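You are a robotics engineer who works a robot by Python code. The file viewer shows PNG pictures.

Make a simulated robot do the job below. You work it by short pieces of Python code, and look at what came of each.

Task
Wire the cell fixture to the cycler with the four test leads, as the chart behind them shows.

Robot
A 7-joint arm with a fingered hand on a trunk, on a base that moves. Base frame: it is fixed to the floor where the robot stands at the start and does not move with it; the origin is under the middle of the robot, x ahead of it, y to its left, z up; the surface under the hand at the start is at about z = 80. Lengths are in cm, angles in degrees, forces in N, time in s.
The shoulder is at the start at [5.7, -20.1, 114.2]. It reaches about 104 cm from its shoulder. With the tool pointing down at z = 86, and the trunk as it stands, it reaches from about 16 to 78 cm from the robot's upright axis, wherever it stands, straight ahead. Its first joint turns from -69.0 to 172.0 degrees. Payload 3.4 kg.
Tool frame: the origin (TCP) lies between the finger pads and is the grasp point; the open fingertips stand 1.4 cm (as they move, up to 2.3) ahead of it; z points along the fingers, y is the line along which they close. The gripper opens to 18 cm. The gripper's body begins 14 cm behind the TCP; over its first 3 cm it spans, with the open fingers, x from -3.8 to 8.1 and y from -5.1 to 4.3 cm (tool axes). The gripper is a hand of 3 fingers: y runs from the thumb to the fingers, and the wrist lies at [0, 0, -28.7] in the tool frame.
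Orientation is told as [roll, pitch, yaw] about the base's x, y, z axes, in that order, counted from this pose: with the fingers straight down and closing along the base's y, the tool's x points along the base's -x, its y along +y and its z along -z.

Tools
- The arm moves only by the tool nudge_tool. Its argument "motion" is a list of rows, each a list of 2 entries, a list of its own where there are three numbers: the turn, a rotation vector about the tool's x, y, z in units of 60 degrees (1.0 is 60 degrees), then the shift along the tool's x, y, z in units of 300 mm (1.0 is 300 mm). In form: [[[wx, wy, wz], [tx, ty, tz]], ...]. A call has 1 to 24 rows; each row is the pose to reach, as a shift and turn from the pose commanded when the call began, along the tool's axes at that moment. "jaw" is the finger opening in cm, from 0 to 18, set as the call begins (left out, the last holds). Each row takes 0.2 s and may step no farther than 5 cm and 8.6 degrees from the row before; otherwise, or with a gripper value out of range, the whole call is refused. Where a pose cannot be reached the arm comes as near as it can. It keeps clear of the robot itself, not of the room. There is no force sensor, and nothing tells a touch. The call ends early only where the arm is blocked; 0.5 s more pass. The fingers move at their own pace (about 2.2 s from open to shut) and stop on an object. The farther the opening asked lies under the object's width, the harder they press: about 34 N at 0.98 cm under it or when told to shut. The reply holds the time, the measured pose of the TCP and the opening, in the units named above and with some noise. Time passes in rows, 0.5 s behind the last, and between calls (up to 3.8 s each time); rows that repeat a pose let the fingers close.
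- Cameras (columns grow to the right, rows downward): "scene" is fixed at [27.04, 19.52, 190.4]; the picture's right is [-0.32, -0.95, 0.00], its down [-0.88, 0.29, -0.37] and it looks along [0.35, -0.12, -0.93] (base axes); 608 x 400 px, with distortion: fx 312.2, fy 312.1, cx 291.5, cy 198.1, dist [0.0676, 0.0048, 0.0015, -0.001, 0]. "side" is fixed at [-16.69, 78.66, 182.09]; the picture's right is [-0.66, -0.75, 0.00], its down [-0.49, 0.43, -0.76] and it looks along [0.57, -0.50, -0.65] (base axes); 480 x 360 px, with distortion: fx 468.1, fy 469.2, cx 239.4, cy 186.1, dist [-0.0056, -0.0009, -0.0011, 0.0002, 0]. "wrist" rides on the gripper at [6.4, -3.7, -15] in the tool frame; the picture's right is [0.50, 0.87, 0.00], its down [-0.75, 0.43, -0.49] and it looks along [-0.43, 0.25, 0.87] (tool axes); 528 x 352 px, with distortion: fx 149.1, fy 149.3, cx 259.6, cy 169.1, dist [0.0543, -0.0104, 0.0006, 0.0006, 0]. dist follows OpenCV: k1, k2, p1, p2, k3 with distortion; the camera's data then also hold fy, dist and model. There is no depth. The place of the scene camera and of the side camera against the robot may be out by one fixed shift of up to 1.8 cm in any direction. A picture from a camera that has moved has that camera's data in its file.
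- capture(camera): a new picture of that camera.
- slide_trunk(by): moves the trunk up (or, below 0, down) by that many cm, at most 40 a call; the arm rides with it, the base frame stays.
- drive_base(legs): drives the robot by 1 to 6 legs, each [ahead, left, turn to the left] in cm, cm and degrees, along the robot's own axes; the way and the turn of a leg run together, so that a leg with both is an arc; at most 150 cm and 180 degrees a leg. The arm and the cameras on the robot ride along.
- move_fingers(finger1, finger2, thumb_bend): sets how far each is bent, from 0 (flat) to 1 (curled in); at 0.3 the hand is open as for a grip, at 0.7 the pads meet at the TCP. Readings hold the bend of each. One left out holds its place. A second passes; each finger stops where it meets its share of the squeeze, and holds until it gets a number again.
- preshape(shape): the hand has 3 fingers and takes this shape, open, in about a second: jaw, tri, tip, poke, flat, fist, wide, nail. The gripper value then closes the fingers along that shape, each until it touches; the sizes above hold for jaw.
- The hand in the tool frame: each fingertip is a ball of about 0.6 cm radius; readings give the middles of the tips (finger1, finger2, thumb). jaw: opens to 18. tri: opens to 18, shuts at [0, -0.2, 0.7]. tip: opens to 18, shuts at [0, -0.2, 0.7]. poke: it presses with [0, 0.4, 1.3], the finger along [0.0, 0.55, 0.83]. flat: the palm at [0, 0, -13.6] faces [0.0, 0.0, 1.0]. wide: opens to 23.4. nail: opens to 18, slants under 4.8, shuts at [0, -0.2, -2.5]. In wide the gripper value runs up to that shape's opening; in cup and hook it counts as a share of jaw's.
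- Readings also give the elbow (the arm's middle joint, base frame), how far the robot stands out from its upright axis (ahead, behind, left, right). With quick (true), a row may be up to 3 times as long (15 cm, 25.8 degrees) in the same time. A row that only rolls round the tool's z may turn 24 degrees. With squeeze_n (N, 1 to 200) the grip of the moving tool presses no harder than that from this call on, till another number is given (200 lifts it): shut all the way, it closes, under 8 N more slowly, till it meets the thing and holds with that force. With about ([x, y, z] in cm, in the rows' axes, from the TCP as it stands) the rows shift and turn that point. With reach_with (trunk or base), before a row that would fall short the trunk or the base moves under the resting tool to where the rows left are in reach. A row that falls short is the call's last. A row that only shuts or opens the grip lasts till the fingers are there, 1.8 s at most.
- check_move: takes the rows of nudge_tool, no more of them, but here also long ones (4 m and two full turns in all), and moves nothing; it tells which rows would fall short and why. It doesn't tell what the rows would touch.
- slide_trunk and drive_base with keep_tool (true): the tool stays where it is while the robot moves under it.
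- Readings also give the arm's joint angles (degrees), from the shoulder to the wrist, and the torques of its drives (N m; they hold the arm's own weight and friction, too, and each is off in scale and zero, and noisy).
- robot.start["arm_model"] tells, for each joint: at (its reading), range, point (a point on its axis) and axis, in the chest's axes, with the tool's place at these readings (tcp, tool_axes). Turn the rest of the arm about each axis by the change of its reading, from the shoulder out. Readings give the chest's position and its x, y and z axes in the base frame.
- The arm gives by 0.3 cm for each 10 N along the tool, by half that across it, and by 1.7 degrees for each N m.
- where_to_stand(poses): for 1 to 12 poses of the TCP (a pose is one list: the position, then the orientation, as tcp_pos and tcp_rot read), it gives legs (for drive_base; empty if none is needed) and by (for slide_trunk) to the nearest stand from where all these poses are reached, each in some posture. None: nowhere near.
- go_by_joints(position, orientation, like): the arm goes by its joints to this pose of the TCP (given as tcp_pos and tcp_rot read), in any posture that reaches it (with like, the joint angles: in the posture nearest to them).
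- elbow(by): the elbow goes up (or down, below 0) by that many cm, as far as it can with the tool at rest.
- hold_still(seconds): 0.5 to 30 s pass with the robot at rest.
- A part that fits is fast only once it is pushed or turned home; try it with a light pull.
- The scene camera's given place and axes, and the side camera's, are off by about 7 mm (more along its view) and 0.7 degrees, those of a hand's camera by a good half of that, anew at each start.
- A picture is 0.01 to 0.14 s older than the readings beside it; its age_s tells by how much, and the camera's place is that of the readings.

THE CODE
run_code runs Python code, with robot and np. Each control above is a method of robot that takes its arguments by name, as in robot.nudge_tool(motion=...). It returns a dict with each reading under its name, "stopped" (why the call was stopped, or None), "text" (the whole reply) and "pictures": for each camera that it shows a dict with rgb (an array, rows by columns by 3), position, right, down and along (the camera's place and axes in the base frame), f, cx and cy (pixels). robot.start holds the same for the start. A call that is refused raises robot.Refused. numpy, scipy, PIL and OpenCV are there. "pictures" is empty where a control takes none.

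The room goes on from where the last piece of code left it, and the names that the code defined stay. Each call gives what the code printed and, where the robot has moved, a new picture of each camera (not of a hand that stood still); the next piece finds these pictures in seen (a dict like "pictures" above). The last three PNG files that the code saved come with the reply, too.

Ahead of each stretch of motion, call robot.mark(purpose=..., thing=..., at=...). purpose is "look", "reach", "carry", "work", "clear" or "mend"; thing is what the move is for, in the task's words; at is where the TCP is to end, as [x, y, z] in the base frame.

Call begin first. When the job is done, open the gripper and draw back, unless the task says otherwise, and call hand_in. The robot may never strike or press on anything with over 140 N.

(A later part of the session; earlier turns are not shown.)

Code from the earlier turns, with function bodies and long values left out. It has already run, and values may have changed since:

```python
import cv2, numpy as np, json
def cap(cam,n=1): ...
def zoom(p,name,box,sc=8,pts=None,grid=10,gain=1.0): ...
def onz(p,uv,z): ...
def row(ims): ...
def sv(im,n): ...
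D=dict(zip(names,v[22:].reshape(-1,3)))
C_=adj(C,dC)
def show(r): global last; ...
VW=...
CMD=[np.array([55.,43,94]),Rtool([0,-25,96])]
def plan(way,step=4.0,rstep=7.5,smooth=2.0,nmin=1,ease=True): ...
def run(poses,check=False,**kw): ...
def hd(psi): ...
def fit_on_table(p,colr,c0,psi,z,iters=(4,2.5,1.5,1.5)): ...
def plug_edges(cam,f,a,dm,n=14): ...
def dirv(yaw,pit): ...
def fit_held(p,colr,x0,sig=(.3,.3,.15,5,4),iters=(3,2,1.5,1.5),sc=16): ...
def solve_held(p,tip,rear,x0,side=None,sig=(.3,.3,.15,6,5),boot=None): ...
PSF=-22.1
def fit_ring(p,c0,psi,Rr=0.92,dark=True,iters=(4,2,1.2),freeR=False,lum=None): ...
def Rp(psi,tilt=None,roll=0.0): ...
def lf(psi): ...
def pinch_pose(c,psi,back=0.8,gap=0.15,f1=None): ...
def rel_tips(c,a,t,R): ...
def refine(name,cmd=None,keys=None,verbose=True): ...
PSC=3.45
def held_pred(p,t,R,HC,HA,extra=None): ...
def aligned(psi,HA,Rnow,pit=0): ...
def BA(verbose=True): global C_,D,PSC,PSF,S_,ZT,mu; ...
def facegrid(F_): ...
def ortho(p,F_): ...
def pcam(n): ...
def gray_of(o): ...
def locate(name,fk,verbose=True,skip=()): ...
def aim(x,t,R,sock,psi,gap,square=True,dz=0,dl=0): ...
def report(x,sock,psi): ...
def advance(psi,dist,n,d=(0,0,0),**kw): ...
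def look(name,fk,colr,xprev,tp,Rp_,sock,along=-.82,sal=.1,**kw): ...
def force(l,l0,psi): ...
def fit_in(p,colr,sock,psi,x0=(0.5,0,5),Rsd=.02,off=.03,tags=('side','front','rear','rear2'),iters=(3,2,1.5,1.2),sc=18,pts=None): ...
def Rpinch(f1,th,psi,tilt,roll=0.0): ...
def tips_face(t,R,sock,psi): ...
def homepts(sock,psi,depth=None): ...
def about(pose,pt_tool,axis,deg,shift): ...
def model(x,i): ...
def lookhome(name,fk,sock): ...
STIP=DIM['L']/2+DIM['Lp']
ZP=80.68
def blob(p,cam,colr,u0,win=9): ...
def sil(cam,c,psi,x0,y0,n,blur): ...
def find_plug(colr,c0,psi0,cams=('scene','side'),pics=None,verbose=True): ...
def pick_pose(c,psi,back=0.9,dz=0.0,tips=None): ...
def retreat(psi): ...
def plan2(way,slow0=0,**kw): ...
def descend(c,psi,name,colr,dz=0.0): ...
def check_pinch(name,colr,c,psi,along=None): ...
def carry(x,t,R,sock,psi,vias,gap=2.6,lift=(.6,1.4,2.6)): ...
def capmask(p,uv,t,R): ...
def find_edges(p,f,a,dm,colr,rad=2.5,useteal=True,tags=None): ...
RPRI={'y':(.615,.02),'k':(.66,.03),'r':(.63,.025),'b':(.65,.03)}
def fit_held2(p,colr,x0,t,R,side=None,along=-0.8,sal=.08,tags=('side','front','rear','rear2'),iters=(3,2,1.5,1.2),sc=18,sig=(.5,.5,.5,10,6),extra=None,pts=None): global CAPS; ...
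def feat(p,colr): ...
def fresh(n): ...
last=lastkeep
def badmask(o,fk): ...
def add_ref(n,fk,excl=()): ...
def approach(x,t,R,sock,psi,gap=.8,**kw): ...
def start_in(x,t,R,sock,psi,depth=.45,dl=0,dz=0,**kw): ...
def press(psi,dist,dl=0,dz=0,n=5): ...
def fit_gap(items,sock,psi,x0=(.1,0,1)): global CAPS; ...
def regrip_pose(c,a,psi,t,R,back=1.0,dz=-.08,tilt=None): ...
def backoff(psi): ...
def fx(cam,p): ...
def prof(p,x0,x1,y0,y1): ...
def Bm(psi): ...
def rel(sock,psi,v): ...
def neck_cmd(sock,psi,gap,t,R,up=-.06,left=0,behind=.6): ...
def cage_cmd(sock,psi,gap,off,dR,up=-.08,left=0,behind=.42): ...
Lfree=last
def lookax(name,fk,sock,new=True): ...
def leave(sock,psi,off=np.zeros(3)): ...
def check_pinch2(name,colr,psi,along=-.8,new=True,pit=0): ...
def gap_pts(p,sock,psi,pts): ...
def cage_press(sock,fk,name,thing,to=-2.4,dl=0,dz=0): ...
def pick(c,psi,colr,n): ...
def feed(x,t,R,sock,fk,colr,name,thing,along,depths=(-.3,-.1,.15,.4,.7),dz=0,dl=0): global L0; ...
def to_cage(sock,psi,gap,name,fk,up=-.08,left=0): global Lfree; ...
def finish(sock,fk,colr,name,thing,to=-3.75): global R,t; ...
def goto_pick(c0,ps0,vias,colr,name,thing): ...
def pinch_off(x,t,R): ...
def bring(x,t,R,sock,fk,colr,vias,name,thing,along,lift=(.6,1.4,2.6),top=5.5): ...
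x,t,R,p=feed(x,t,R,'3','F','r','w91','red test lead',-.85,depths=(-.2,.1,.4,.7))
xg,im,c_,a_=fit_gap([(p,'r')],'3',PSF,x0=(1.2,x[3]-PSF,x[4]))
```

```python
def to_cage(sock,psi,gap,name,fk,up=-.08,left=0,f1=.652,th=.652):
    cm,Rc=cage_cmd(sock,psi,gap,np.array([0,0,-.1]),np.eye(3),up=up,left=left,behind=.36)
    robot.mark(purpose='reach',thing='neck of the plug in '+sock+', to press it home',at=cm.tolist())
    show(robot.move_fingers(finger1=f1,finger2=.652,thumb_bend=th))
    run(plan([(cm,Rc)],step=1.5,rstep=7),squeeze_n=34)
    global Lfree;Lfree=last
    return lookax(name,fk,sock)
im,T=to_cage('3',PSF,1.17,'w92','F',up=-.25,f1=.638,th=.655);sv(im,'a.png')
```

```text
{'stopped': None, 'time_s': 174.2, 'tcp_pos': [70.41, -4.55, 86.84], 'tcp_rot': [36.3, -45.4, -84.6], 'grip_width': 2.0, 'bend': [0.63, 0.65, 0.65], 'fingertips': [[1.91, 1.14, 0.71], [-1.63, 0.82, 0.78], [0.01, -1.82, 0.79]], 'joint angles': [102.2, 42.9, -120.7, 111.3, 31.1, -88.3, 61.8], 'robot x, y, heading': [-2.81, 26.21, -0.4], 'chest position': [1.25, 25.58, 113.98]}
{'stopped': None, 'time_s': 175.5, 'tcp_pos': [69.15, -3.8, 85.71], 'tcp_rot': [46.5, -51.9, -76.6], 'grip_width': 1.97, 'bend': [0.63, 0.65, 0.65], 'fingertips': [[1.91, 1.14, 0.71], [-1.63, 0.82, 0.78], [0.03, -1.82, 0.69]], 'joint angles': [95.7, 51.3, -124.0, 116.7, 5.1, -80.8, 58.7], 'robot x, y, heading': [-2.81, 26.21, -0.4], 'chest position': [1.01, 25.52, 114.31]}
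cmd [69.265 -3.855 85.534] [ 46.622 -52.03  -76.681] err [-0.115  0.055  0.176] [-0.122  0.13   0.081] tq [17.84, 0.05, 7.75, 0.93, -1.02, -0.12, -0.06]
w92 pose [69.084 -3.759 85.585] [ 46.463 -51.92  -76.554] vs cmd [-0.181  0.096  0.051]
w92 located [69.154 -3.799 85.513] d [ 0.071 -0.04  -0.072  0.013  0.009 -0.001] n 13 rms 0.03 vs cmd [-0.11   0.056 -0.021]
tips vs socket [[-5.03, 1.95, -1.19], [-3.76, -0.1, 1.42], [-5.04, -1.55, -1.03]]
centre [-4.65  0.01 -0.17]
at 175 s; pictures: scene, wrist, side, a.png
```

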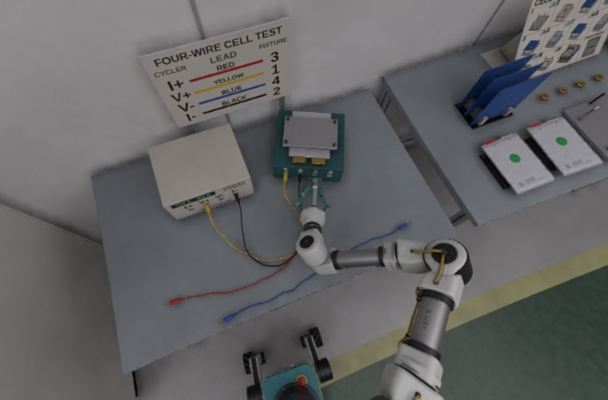

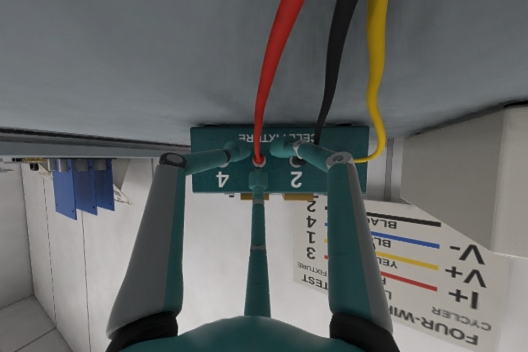

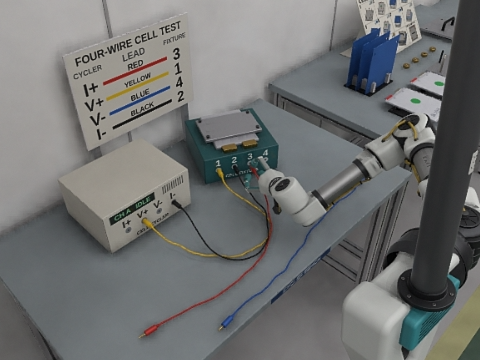

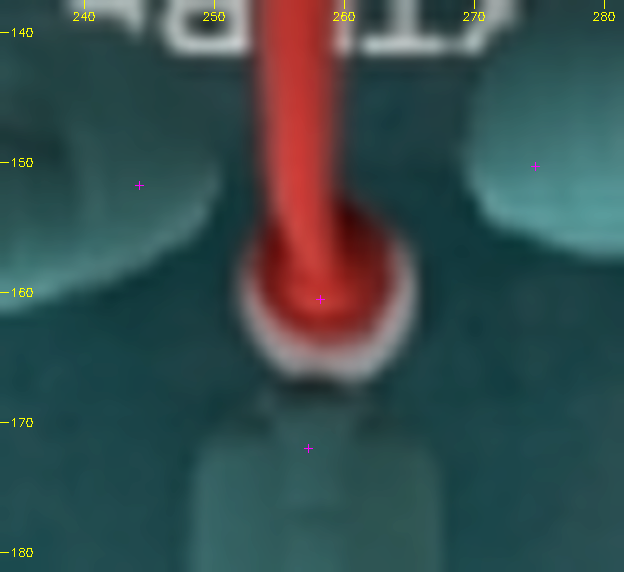

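```python
im2,T=cage_press('3','F','w93','red test lead',dz=.4,dl=0);sv(row([im,im2]),'a.png')
```

```text
{'stopped': None, 'time_s': 176.6, 'tcp_pos': [69.13, -3.84, 85.75], 'tcp_rot': [46.6, -51.9, -76.8], 'grip_width': 0.02, 'bend': [0.7, 0.68, 0.7], 'fingertips': [[0.6, 0.41, 0.6], [-1.04, 0.51, 0.81], [-0.05, -0.8, 0.78]], 'joint angles': [95.7, 51.3, -124.0, 116.7, 5.0, -80.9, 58.9], 'robot x, y, heading': [-2.81, 26.21, -0.4], 'chest position': [0.98, 25.52, 114.31]}
hand pushes with (along,left,up) N: [ 0.1  0.2 -1.2]
{'stopped': None, 'time_s': 178.6, 'tcp_pos': [70.41, -4.1, 85.89], 'tcp_rot': [46.2, -51.6, -76.2], 'grip_width': 0.02, 'bend': [0.7, 0.67, 0.69], 'fingertips': [[0.63, 0.32, 0.64], [-1.16, 0.39, 0.78], [-0.01, -0.98, 0.82]], 'joint angles': [95.8, 51.0, -123.0, 114.2, 6.3, -78.3, 57.6], 'robot x, y, heading': [-2.82, 26.22, -0.4], 'chest position': [0.67, 25.73, 114.37]}
cmd [71.235 -4.664 85.934] [ 46.622 -52.03  -76.681] err [-0.825  0.564 -0.044] [-0.422  0.43   0.481] tq [22.64, 2.58, 9.9, -5.88, -1.24, -0.66, -0.18]
hand pushes with (along,left,up) N: [18.7  0.8 -2. ]
w93 pose [70.479 -4.053 85.885] [ 46.255 -51.64  -76.225] vs cmd [-0.757  0.611 -0.048]
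w93 located [70.511 -4.173 85.819] d [ 0.032 -0.12  -0.067  0.001  0.004 -0.014] n 25 rms 0.04 vs cmd [-0.724  0.49  -0.115]
tips vs socket [[-3.43, 0.77, -0.22], [-2.63, -0.07, 1.16], [-3.32, -0.67, -0.37]]
centre [-3.26  0.18  0.13]
at 179 s; pictures: scene, wrist, side, a.png
```

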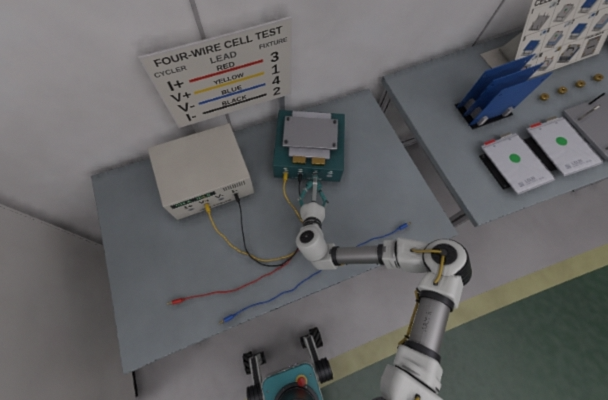

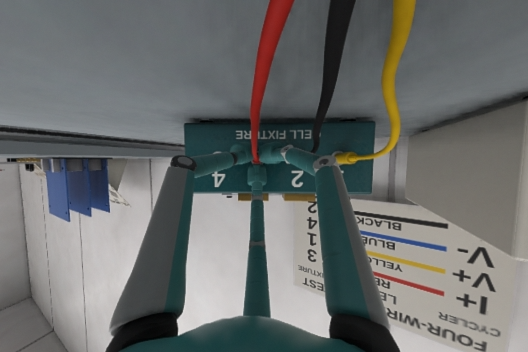

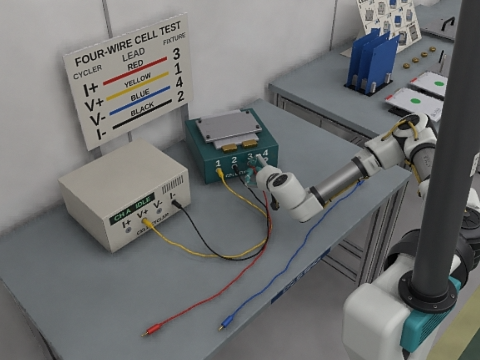

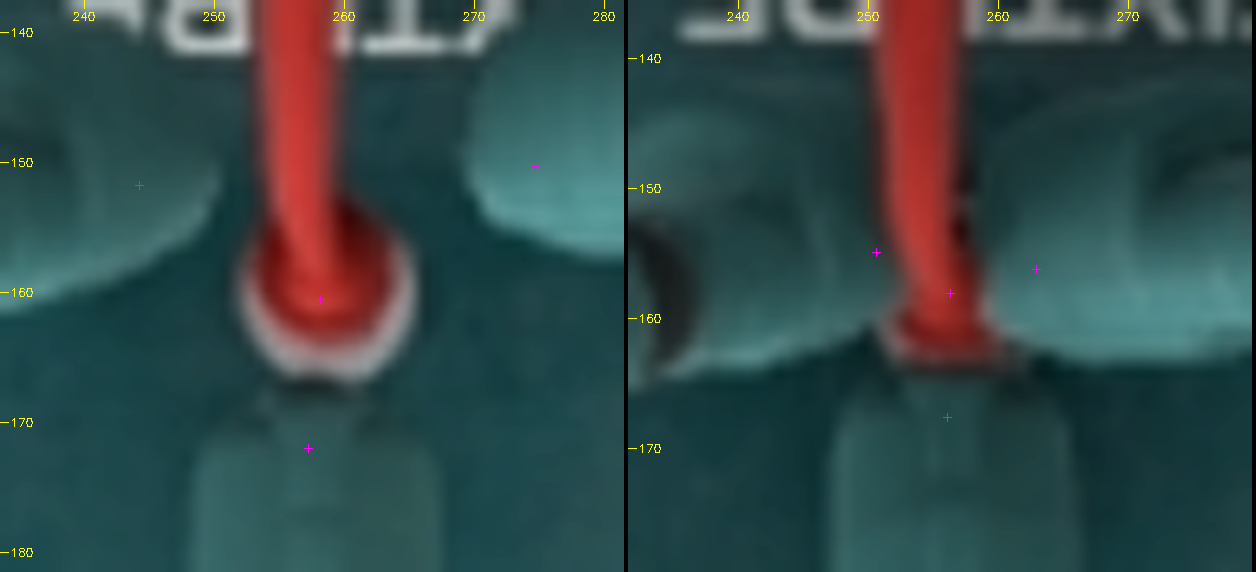

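```python
xg=finish('3','F','r','w94','red test lead',to=-3.7)
cB,psB,im=find_plug('b',np.array([46.31,-30.46,ZP]),-83);sv(im,'b.png')
```

```text
{'stopped': None, 'time_s': 179.6, 'tcp_pos': [70.21, -3.84, 85.66], 'tcp_rot': [46.2, -51.7, -76.1], 'grip_width': 0.02, 'bend': [0.72, 0.69, 0.68], 'fingertips': [[0.03, -0.04, 0.46], [-0.48, 0.86, 0.7], [0.07, -0.7, 0.6]], 'joint angles': [95.3, 51.2, -122.8, 115.2, 5.4, -79.3, 57.9], 'robot x, y, heading': [-2.79, 26.21, -0.4], 'chest position': [1.24, 25.75, 114.35]}
cmd [70.033 -4.17  85.804] [ 46.622 -52.03  -76.681] err [ 0.177  0.33  -0.144] [-0.422  0.33   0.581] tq [20.21, 2.79, 8.01, -0.14, -0.92, -2.3, -0.07]
hand pushes with (along,left,up) N: [-3.7 -6.7  4.9]
centre after pull [-3.66  0.37 -0.02]
{'stopped': None, 'time_s': 180.6, 'tcp_pos': [70.02, -4.2, 85.85], 'tcp_rot': [46.4, -51.9, -76.6], 'grip_width': 1.58, 'bend': [0.65, 0.65, 0.65], 'fingertips': [[1.6, 0.94, 0.8], [-1.53, 1.0, 0.73], [-0.04, -1.79, 0.68]], 'joint angles': [95.4, 51.3, -122.8, 115.4, 5.5, -79.7, 57.8], 'robot x, y, heading': [-2.82, 26.21, -0.4], 'chest position': [1.02, 25.59, 114.3]}
{'stopped': None, 'time_s': 182.0, 'tcp_pos': [69.5, -4.05, 91.4], 'tcp_rot': [30.2, -41.8, -64.6], 'grip_width': 1.52, 'bend': [0.65, 0.65, 0.65], 'fingertips': [[1.6, 0.94, 0.8], [-1.57, 0.98, 0.78], [-0.04, -1.79, 0.68]], 'joint angles': [107.7, 53.8, -117.5, 119.3, 33.8, -76.1, 43.3], 'robot x, y, heading': [-2.81, 26.21, -0.4], 'chest position': [1.02, 25.59, 114.29]}
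cmd [69.489 -4.138 91.434] [ 30.184 -41.969 -64.575] err [ 0.011  0.088 -0.034] [ 0.016  0.169 -0.025] tq [19.61, -2.54, 8.59, -0.1, -1.0, -0.09, -0.15]
w94 pose [69.52  -4.058 91.294] [ 30.177 -41.851 -64.513] vs cmd [ 0.031  0.08  -0.14 ]
w94 located [69.571 -4.098 91.241] d [ 0.051 -0.04  -0.053  0.06  -0.047 -0.047] n 21 rms 0.04 vs cmd [ 0.082  0.04  -0.193]
GAP,yaw,pitch,R,off [ 0.059 -0.026 -0.135  0.667 -0.011  0.   ] sd [0.08  0.488 0.778 0.009 0.014 0.02 ] n 55 cost 9.2
b plug at [ 46.137 -30.316  80.68 ] heading -79.6 ncc 0.94
at 182 s; pictures: scene, wrist, side, a.png, b.png
```

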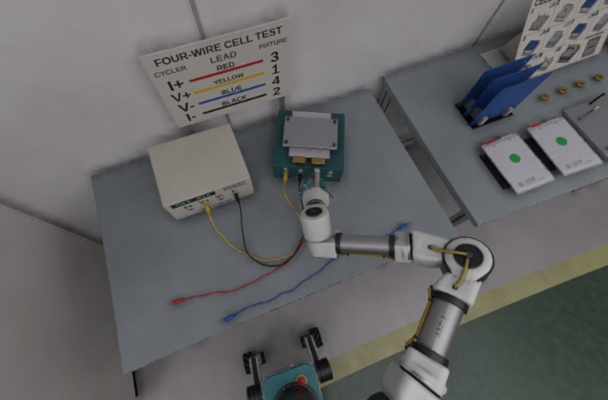

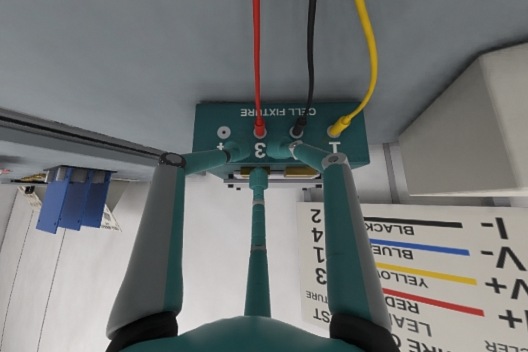

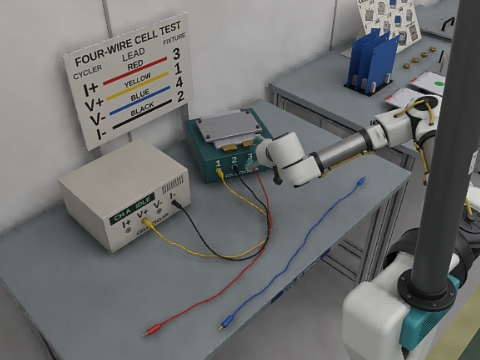

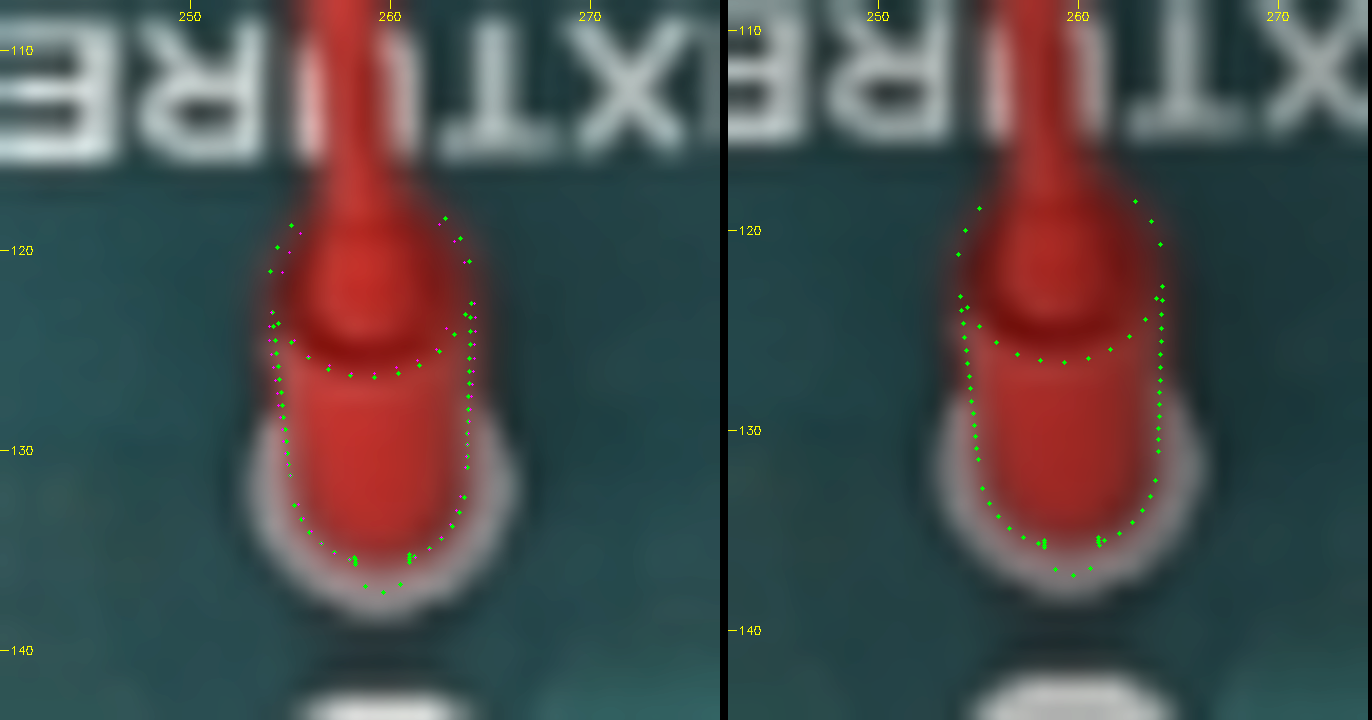

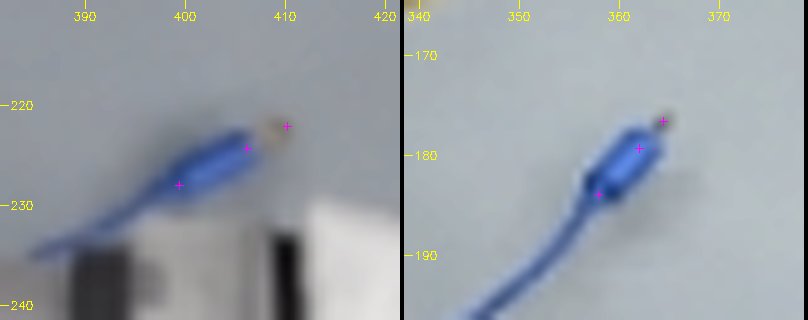

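```python
for uv in((124,372),(290,304),(457,235)): print('edge',onz(C_,np.array(uv,float),80))
for uv in((228,320),(260,303),(295,290),(325,265),(360,243)): print('blue',onz(C_,np.array(uv,float),80.3))
c,psi=goto_pick(np.array([46.22,-30.45,ZP]),-81,[([62,-8,92],-36),([48,-25.2,88.3],-75)],'b','w95','blue test lead, fixture-end plug')
```

```text
edge [31.436 70.402 80.   ]
edge [33.366 17.16  80.   ]
edge [ 37.405 -47.425  80.   ]
blue [35.125 37.797 80.3  ]
blue [36.791 26.556 80.3  ]
blue [37.039 14.181 80.3  ]
blue [41.703  1.553 80.3  ]
blue [ 45.159 -13.169  80.3  ]
10 [ 45.951 -28.628  86.42 ]
every row is in reach
fingertips at the last pose, as now bent (base frame): [[47.5, -28.4, 85.1], [46.2, -30.4, 87.2], [44.4, -28.8, 85.2]]
{'stopped': None, 'time_s': 184.4, 'tcp_pos': [45.64, -28.68, 86.58], 'tcp_rot': [30.1, -41.6, -123.1], 'grip_width': 1.52, 'bend': [0.65, 0.65, 0.65], 'fingertips': [[1.6, 0.94, 0.8], [-1.57, 0.98, 0.78], [-0.04, -1.79, 0.68]], 'joint angles': [102.8, 73.9, -117.9, 128.4, 43.8, -109.7, 77.1], 'robot x, y, heading': [-2.81, 26.21, -0.4], 'chest position': [0.95, 25.46, 114.4]}
cmd [ 45.951 -28.628  86.42 ] [  30.184  -41.969 -123.274] err [-0.311 -0.052  0.16 ] [-0.084  0.369  0.174] tq [12.37, -1.89, 8.14, 0.91, -0.97, -0.4, -0.07]
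w95 pose [ 45.691 -28.592  86.537] [  30.1    -41.597 -123.16 ] vs cmd [-0.26   0.036  0.117]
plug [ 46.14  -30.341 -82.023] sd [0.013 0.039 0.723] n 57 cost 36.3
at 184 s; pictures: scene, wrist, side, a.png
```

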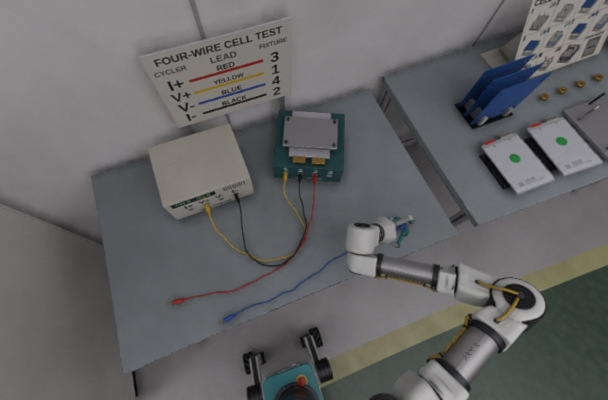

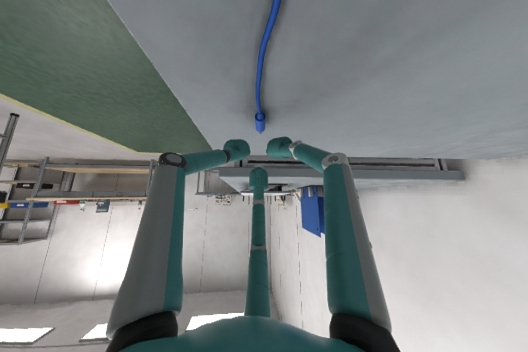

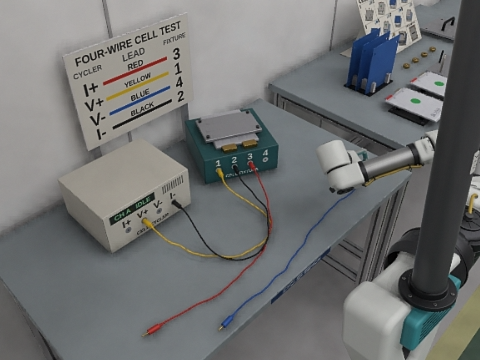

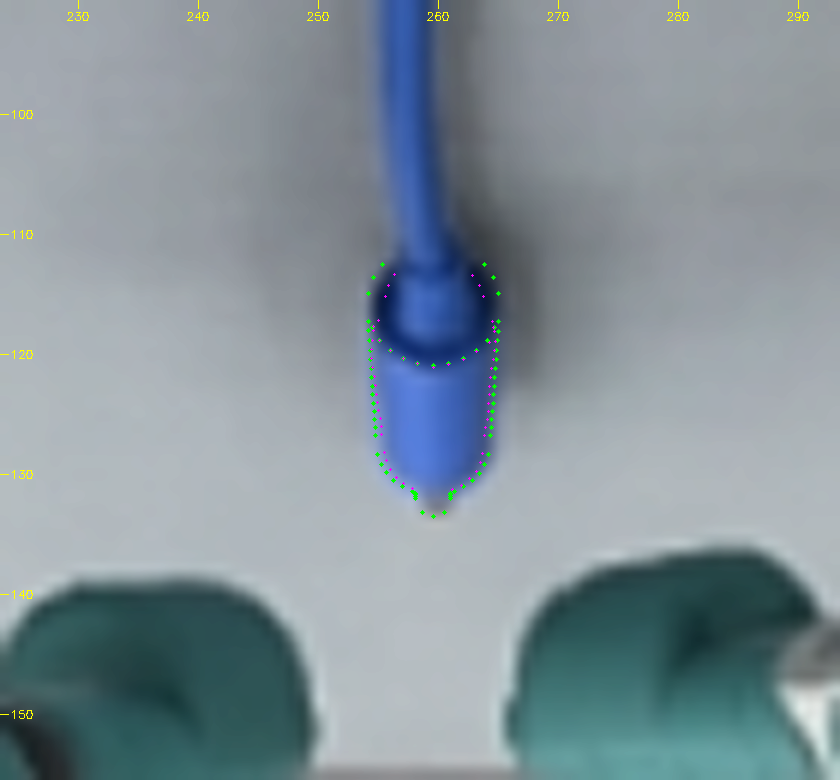

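```python
def pick(c,psi,colr,n,f1=.69,th=.70):
    descend(c,psi,'w%d'%(n-1),colr,dz=-.03)
    x,im,t,R,p=check_pinch('w%d'%n,colr,c,psi);T=np.array(last['fingertips'])@R.T+t-x[:3];T=T@Bm(x[3]).T
    ok=max(T[0,2],T[2,2])<.2 and min(T[0,1],-T[2,1])>1.15 and -1.25<(T[0,0]+T[2,0])/2<-.6
    if not ok: print('NOT CLOSING');sv(im,'a.png');return x,t,R,False
    al=(T[0,0]+T[2,0])/2+.15
    show(robot.move_fingers(finger1=f1,thumb_bend=th))
    x,im2,t,R,p=check_pinch2('w%d'%(n+1),colr,x[3],along=al);sv(row([im,im2]),'a.png');pinch_off(x,t,R)
    T=np.array(last['fingertips']);print('sep',np.linalg.norm(T[0]-T[2]));return x,t,R,True
x,t,R,ok=pick(c,psi,'b',96,f1=.695,th=.70)
```

```text
{'stopped': None, 'time_s': 185.6, 'tcp_pos': [46.04, -29.47, 81.96], 'tcp_rot': [30.3, -42.3, -124.3], 'grip_width': 1.52, 'bend': [0.65, 0.65, 0.65], 'fingertips': [[1.6, 0.94, 0.8], [-1.57, 0.98, 0.78], [-0.04, -1.79, 0.68]], 'joint angles': [101.1, 71.4, -123.0, 124.3, 42.0, -105.5, 81.1], 'robot x, y, heading': [-2.81, 26.21, -0.4], 'chest position': [1.07, 25.39, 114.12]}
cmd [ 46.196 -29.356  81.834] [  30.279  -42.339 -124.418] err [-0.156 -0.114  0.126] [0.021 0.039 0.118] tq [12.74, -1.11, 7.75, 1.44, -1.09, -0.25, -0.04]
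w96 pose [ 46.086 -29.378  81.952] [  30.297  -42.273 -124.302] vs cmd [-0.11  -0.022  0.118]
held [ 46.255 -30.339  80.73  -81.866  -0.268   0.63 ] sd [0.013 0.08  0.033 0.484 0.55  0.011] n 56 cost 18.6 tip px [[259.025 160.066]]
tips (along,left,up) f1,f2,thumb: [[-0.92, 1.57, -0.02], [0.8, 0.02, 2.15], [-1.03, -1.61, 0.14]]
{'stopped': None, 'time_s': 186.6, 'tcp_pos': [46.02, -29.46, 81.94], 'tcp_rot': [30.2, -42.3, -124.2], 'grip_width': 0.66, 'bend': [0.67, 0.65, 0.69], 'fingertips': [[0.91, 0.8, 0.91], [-1.57, 0.98, 0.78], [0.09, -1.11, 0.82]], 'joint angles': [101.1, 71.5, -123.0, 124.4, 42.0, -105.5, 81.1], 'robot x, y, heading': [-2.81, 26.21, -0.4], 'chest position': [1.08, 25.39, 114.12]}
w97 pose [ 46.064 -29.371  81.936] [  30.213  -42.267 -124.213] vs cmd [-0.132 -0.015  0.102]
held [ 46.259 -30.524  80.897 -84.235  -0.019   0.492] sd [0.025 0.079 0.039 0.925 0.728 0.025] n 23 cost 10.5 tip px [[258.09  161.741]]
tips (along,left,up) f1,f2,thumb: [[-0.75, 1.07, 0.14], [0.61, 0.05, 1.96], [-0.92, -1.0, 0.04]]
pinch line above axis 0.09
sep 2.0805287789405846
at 187 s; pictures: scene, wrist, side, a.png
```

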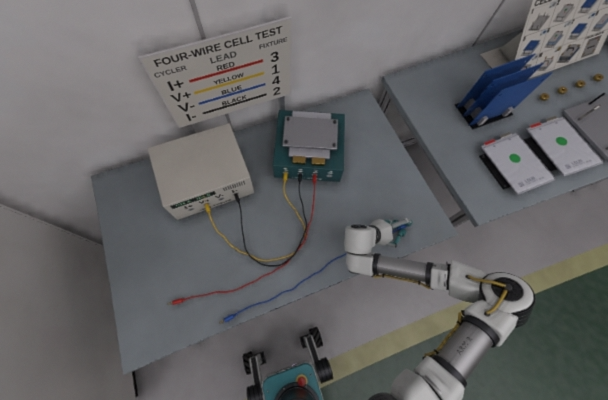

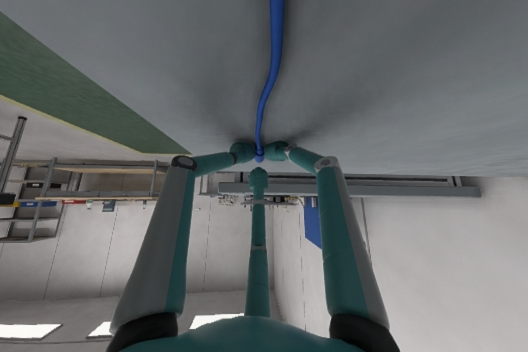

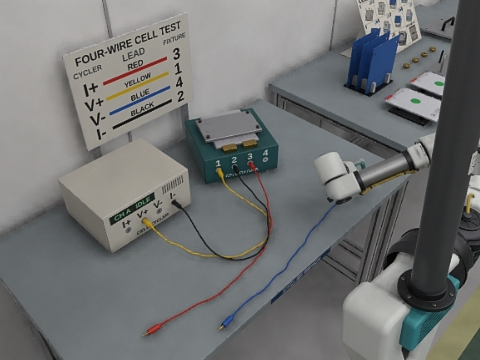

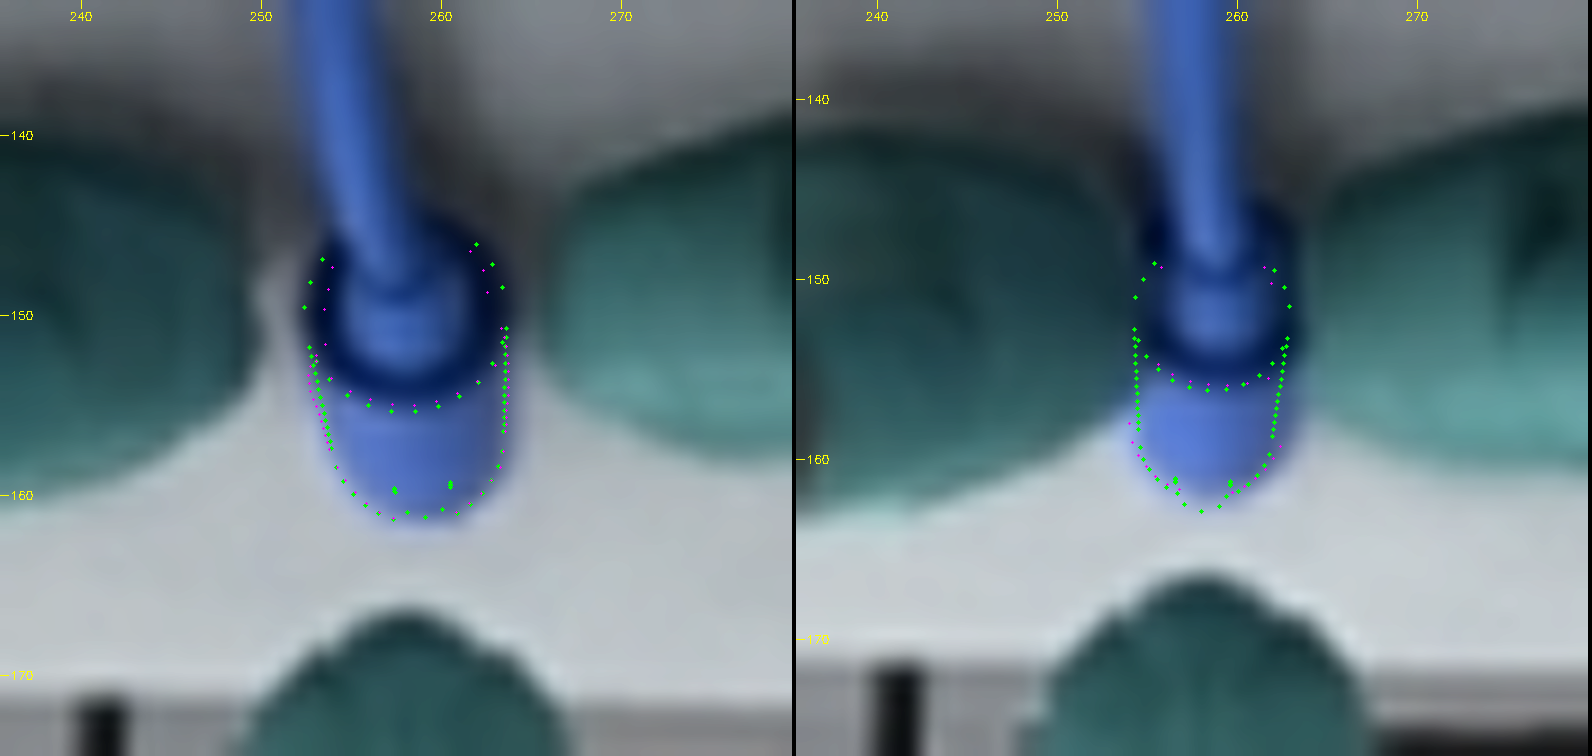

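```python
RPRI['b']=(.63,.015);TB=('side','front','rear')
p=fresh('w97');t,R=VW['w97'][1:]
x,im=fit_held2(p,'b',np.r_[x[:3]-[0,0,.12],x[3:5]],t,R,along=-.83,sal=.08,tags=TB,iters=(2,1.5,1.2));pinch_off(x,t,R);sv(im,'a.png')
HC=(x[:3]-t)@R;HA=dirv(*x[3:5])@R;keep=CMD[0].copy()
ps=[(keep+[0,0,z],CMD[1].copy()) for z in(.6,1.4,2.6)];CMD[0]=ps[-1][0]
ps+=plan([(keep+[.6,0,5.5],CMD[1].copy()),(np.array([56,-26.5,89]),aligned(-66,HA,R)),(np.array([62.5,-17.5,89]),aligned(-48,HA,R))],step=3.8,rstep=7.5,smooth=2.5);CMD[0]=keep
txt=run(ps,check=True);assert 'every row is in reach' in txt
robot.mark(purpose='carry',thing='blue test lead to socket 4',at=[65.3,-8.2,86.6])
r=run(ps);xp,tp,Rp_=x,t,R
sC=cap('scene',4);sv(zoom(sC,None,(190,190,420,340),5,gain=1.3,grid=20),'b.png')
```

```text
held [ 46.296 -30.519  80.724 -84.919  -0.342   0.627] sd [0.039 0.079 0.032 1.537 0.671 0.015] n 15 cost 0.3 tip px [[258.089 160.446]]
tips (along,left,up) f1,f2,thumb: [[-0.76, 1.02, 0.31], [0.6, 0.02, 2.14], [-0.9, -1.05, 0.21]]
pinch line above axis 0.26
every row is in reach
fingertips at the last pose, as now bent (base frame): [[63.6, -16.9, 87.9], [63.8, -18.8, 89.9], [62.1, -18.4, 88.0]]
{'stopped': None, 'time_s': 189.7, 'tcp_pos': [62.58, -17.35, 88.88], 'tcp_rot': [30.9, -42.5, -87.7], 'grip_width': 0.62, 'bend': [0.66, 0.65, 0.7], 'fingertips': [[1.25, 0.7, 0.98], [-1.57, 0.98, 0.78], [0.0, -0.99, 0.83]], 'joint angles': [105.8, 62.4, -119.7, 121.6, 33.1, -88.6, 54.9], 'robot x, y, heading': [-2.81, 26.21, -0.4], 'chest position': [0.9, 25.42, 114.35]}
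cmd [ 62.5 -17.5  89. ] [ 30.508 -42.531 -87.493] err [ 0.08  0.15 -0.12] [ 0.392  0.031 -0.207] tq [17.06, -3.01, 8.61, 0.07, -1.18, -0.13, -0.09]
at 190 s; pictures: scene, wrist, side, a.png, b.png
```

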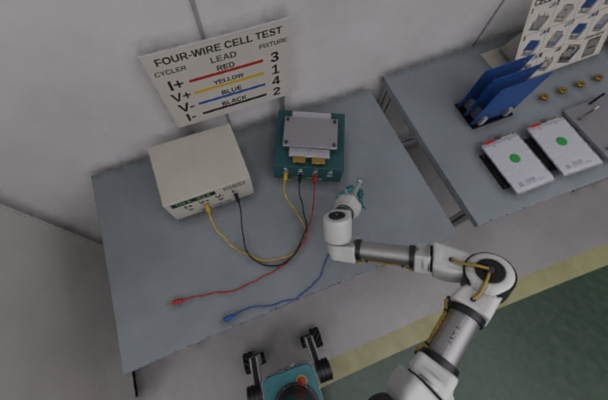

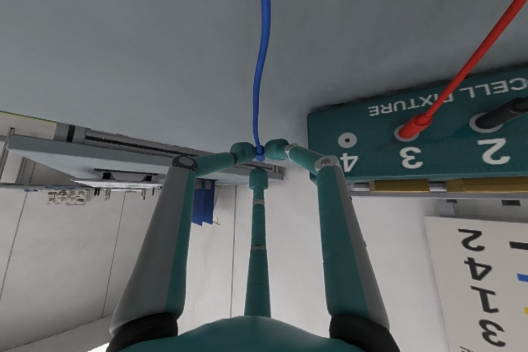

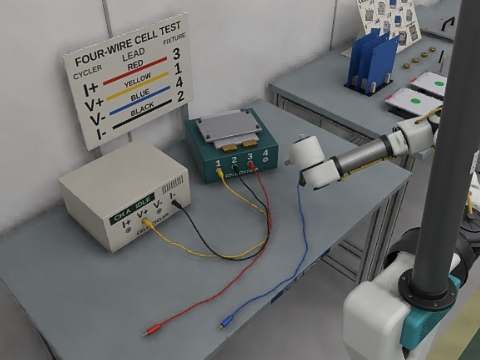

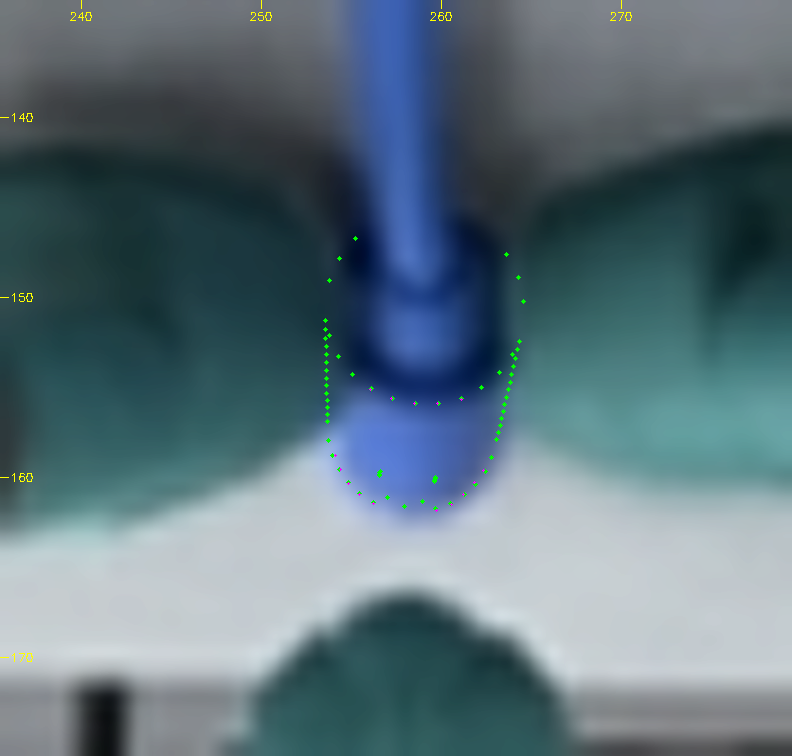

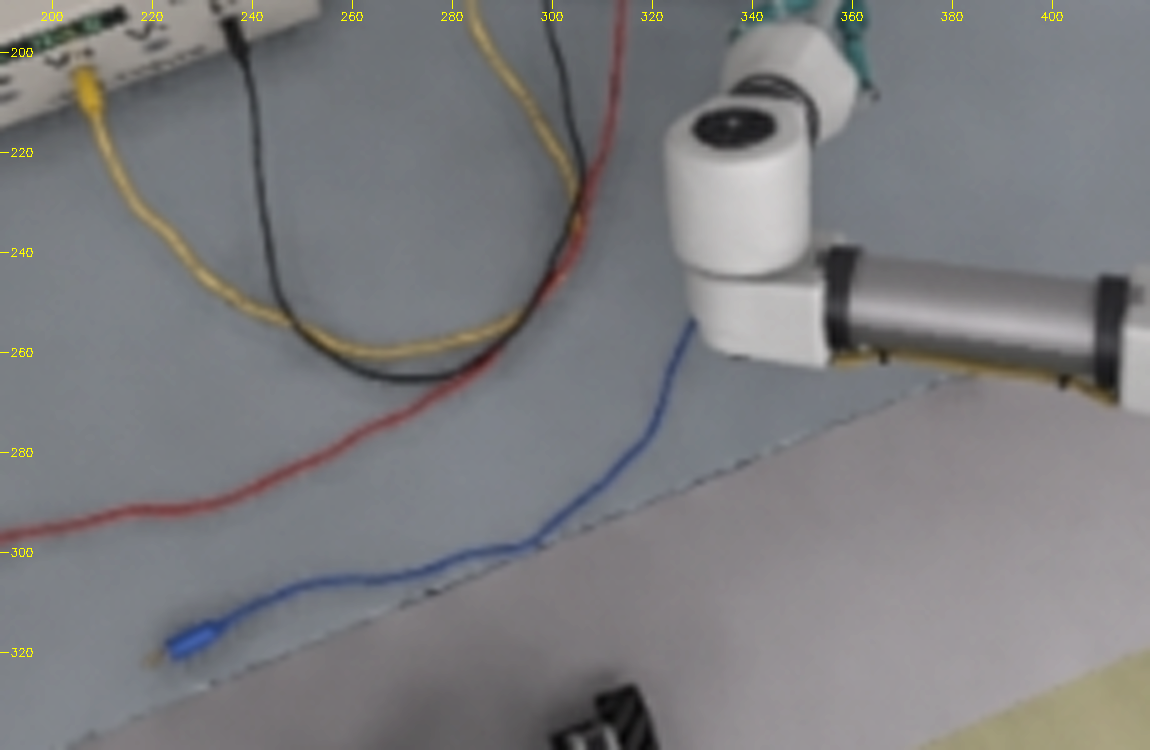

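```python
x,t,R,p=look('w98','F','b',xp,tp,Rp_,'4',along=-.85,sal=.1,iters=(3,2,1.5,1.2),tags=TB);pinch_off(x,t,R)
t2,R2=aim(x,t,R,'4',PSF,1.3)
ps=plan([(t2-hd(PSF)*.5-lf(PSF)*2+[0,0,.6],R2),(t2,R2)],step=3.0,rstep=7,smooth=1.5)
HC=(x[:3]-t)@R;HA=dirv(*x[3:5])@R
for a,b in ps: print(((a+b@(HC+HA*STIP)-D['4'])@Bm(PSF).T).round(1))
txt=run(ps,check=True)
```

```text
w98 pose [ 62.562 -17.348  88.83 ] [ 30.852 -42.553 -87.719] vs cmd [ 0.062  0.152 -0.17 ]
w98 located [ 62.57  -17.457  88.699] d [ 0.008 -0.109 -0.132  0.054  0.161 -0.021] n 27 rms 0.09 vs cmd [ 0.07   0.043 -0.301]
held [ 63.5   -18.179  87.405 -45.021   0.559   0.627] sd [0.074 0.076 0.035 1.534 0.668 0.015] n 16 cost 0.4 tip px [[259.806 160.041]]
tips (along,left,up) f1,f2,thumb: [[-0.86, 1.06, 0.1], [0.63, -0.1, 2.22], [-0.85, -1.02, 0.4]]
TIP vs socket: along -1.99 left -11.18 up 2.03  yaw -22.7 pitch 0.6
in tool [0.313 0.026 1.721] before [ 0.209 -0.005  1.673]
pinch line above axis 0.25
[ -2.  -10.    2.1]
[-1.9 -7.6  1.8]
[-1.8 -5.2  1.4]
[-1.8 -2.8  1. ]
[-1.6 -0.9  0.5]
[-1.3 -0.1  0.3]
every row is in reach
fingertips at the last pose, as now bent (base frame): [[67.2, -7.9, 85.8], [68.1, -9.6, 87.9], [66.5, -9.9, 86.0]]
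at 190 s; pictures: scene, wrist, side, a.png
```

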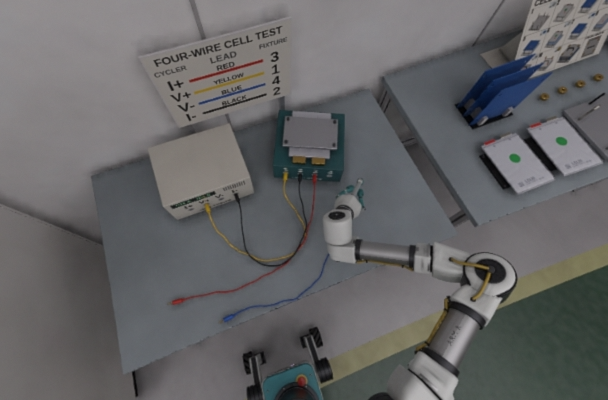

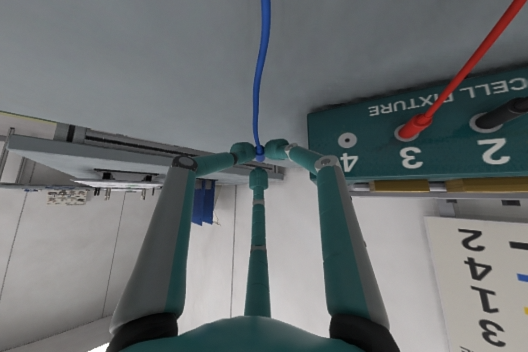

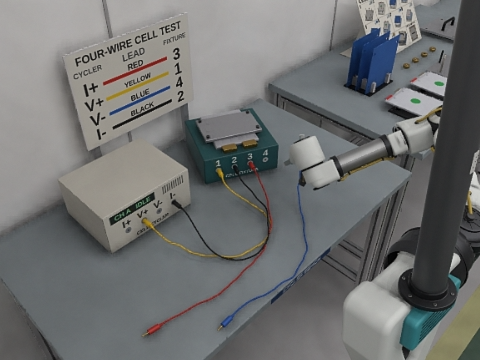

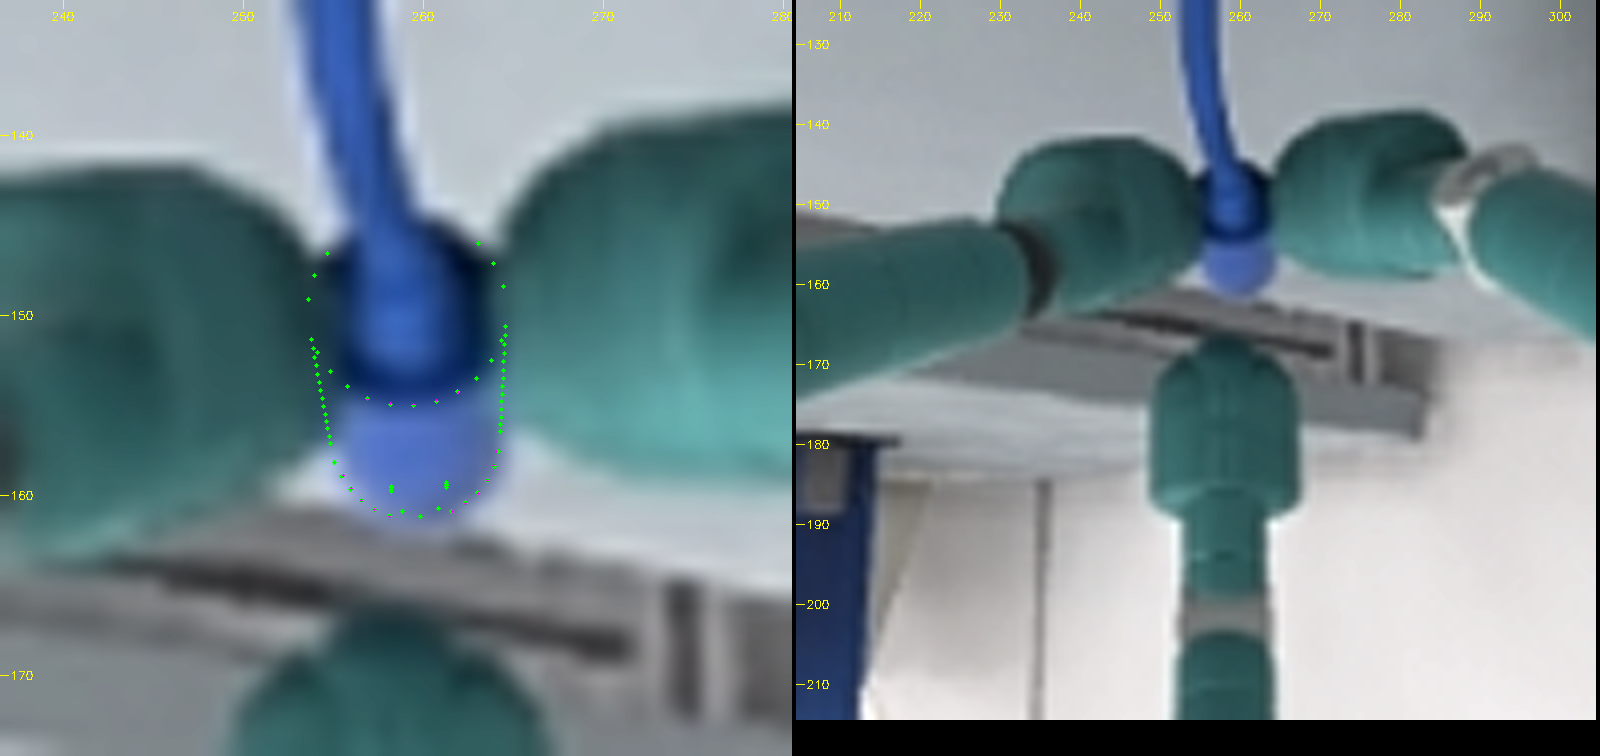

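```python
r=run(ps)
x,t,R,p=look('w99','F','b',x,t,R,'4',along=-.85,sal=.1,iters=(3,2,1.5,1.2),tags=TB);pinch_off(x,t,R)
sC=cap('scene',4);sv(zoom(sC,None,(190,190,420,340),5,gain=1.3,grid=20),'b.png')
```

```text
{'stopped': None, 'time_s': 191.3, 'tcp_pos': [66.47, -8.84, 86.95], 'tcp_rot': [30.0, -42.1, -64.5], 'grip_width': 0.61, 'bend': [0.66, 0.65, 0.7], 'fingertips': [[1.25, 0.7, 0.98], [-1.57, 0.98, 0.78], [0.0, -0.99, 0.83]], 'joint angles': [103.6, 61.2, -121.0, 121.7, 25.4, -72.3, 44.3], 'robot x, y, heading': [-2.82, 26.21, -0.4], 'chest position': [1.01, 25.57, 114.57]}
cmd [66.47  -8.914 87.016] [ 29.999 -42.118 -64.431] err [-0.     0.074 -0.066] [ 0.001  0.018 -0.069] tq [16.57, -2.46, 8.82, 0.6, -1.03, -0.03, -0.08]
w99 pose [66.455 -8.802 86.929] [ 30.051 -42.122 -64.537] vs cmd [-0.015  0.112 -0.087]
w99 located [66.49  -8.909 86.762] d [ 0.035 -0.107 -0.167  0.04   0.023 -0.04 ] n 14 rms 0.04 vs cmd [ 0.02   0.004 -0.254]
held [ 67.623  -9.206  85.436 -21.052   0.312   0.624] sd [0.091 0.049 0.036 1.203 0.645 0.016] n 18 cost 0.8 tip px [[260.41  160.055]]
tips (along,left,up) f1,f2,thumb: [[-0.84, 1.07, 0.12], [0.64, -0.12, 2.24], [-0.88, -1.01, 0.43]]
TIP vs socket: along -1.33 left 0.02 up 0.04  yaw 1.2 pitch 0.3
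in tool [0.328 0.029 1.738] before [0.313 0.026 1.721]
pinch line above axis 0.28
at 191 s; pictures: scene, wrist, side, a.png, b.png
```

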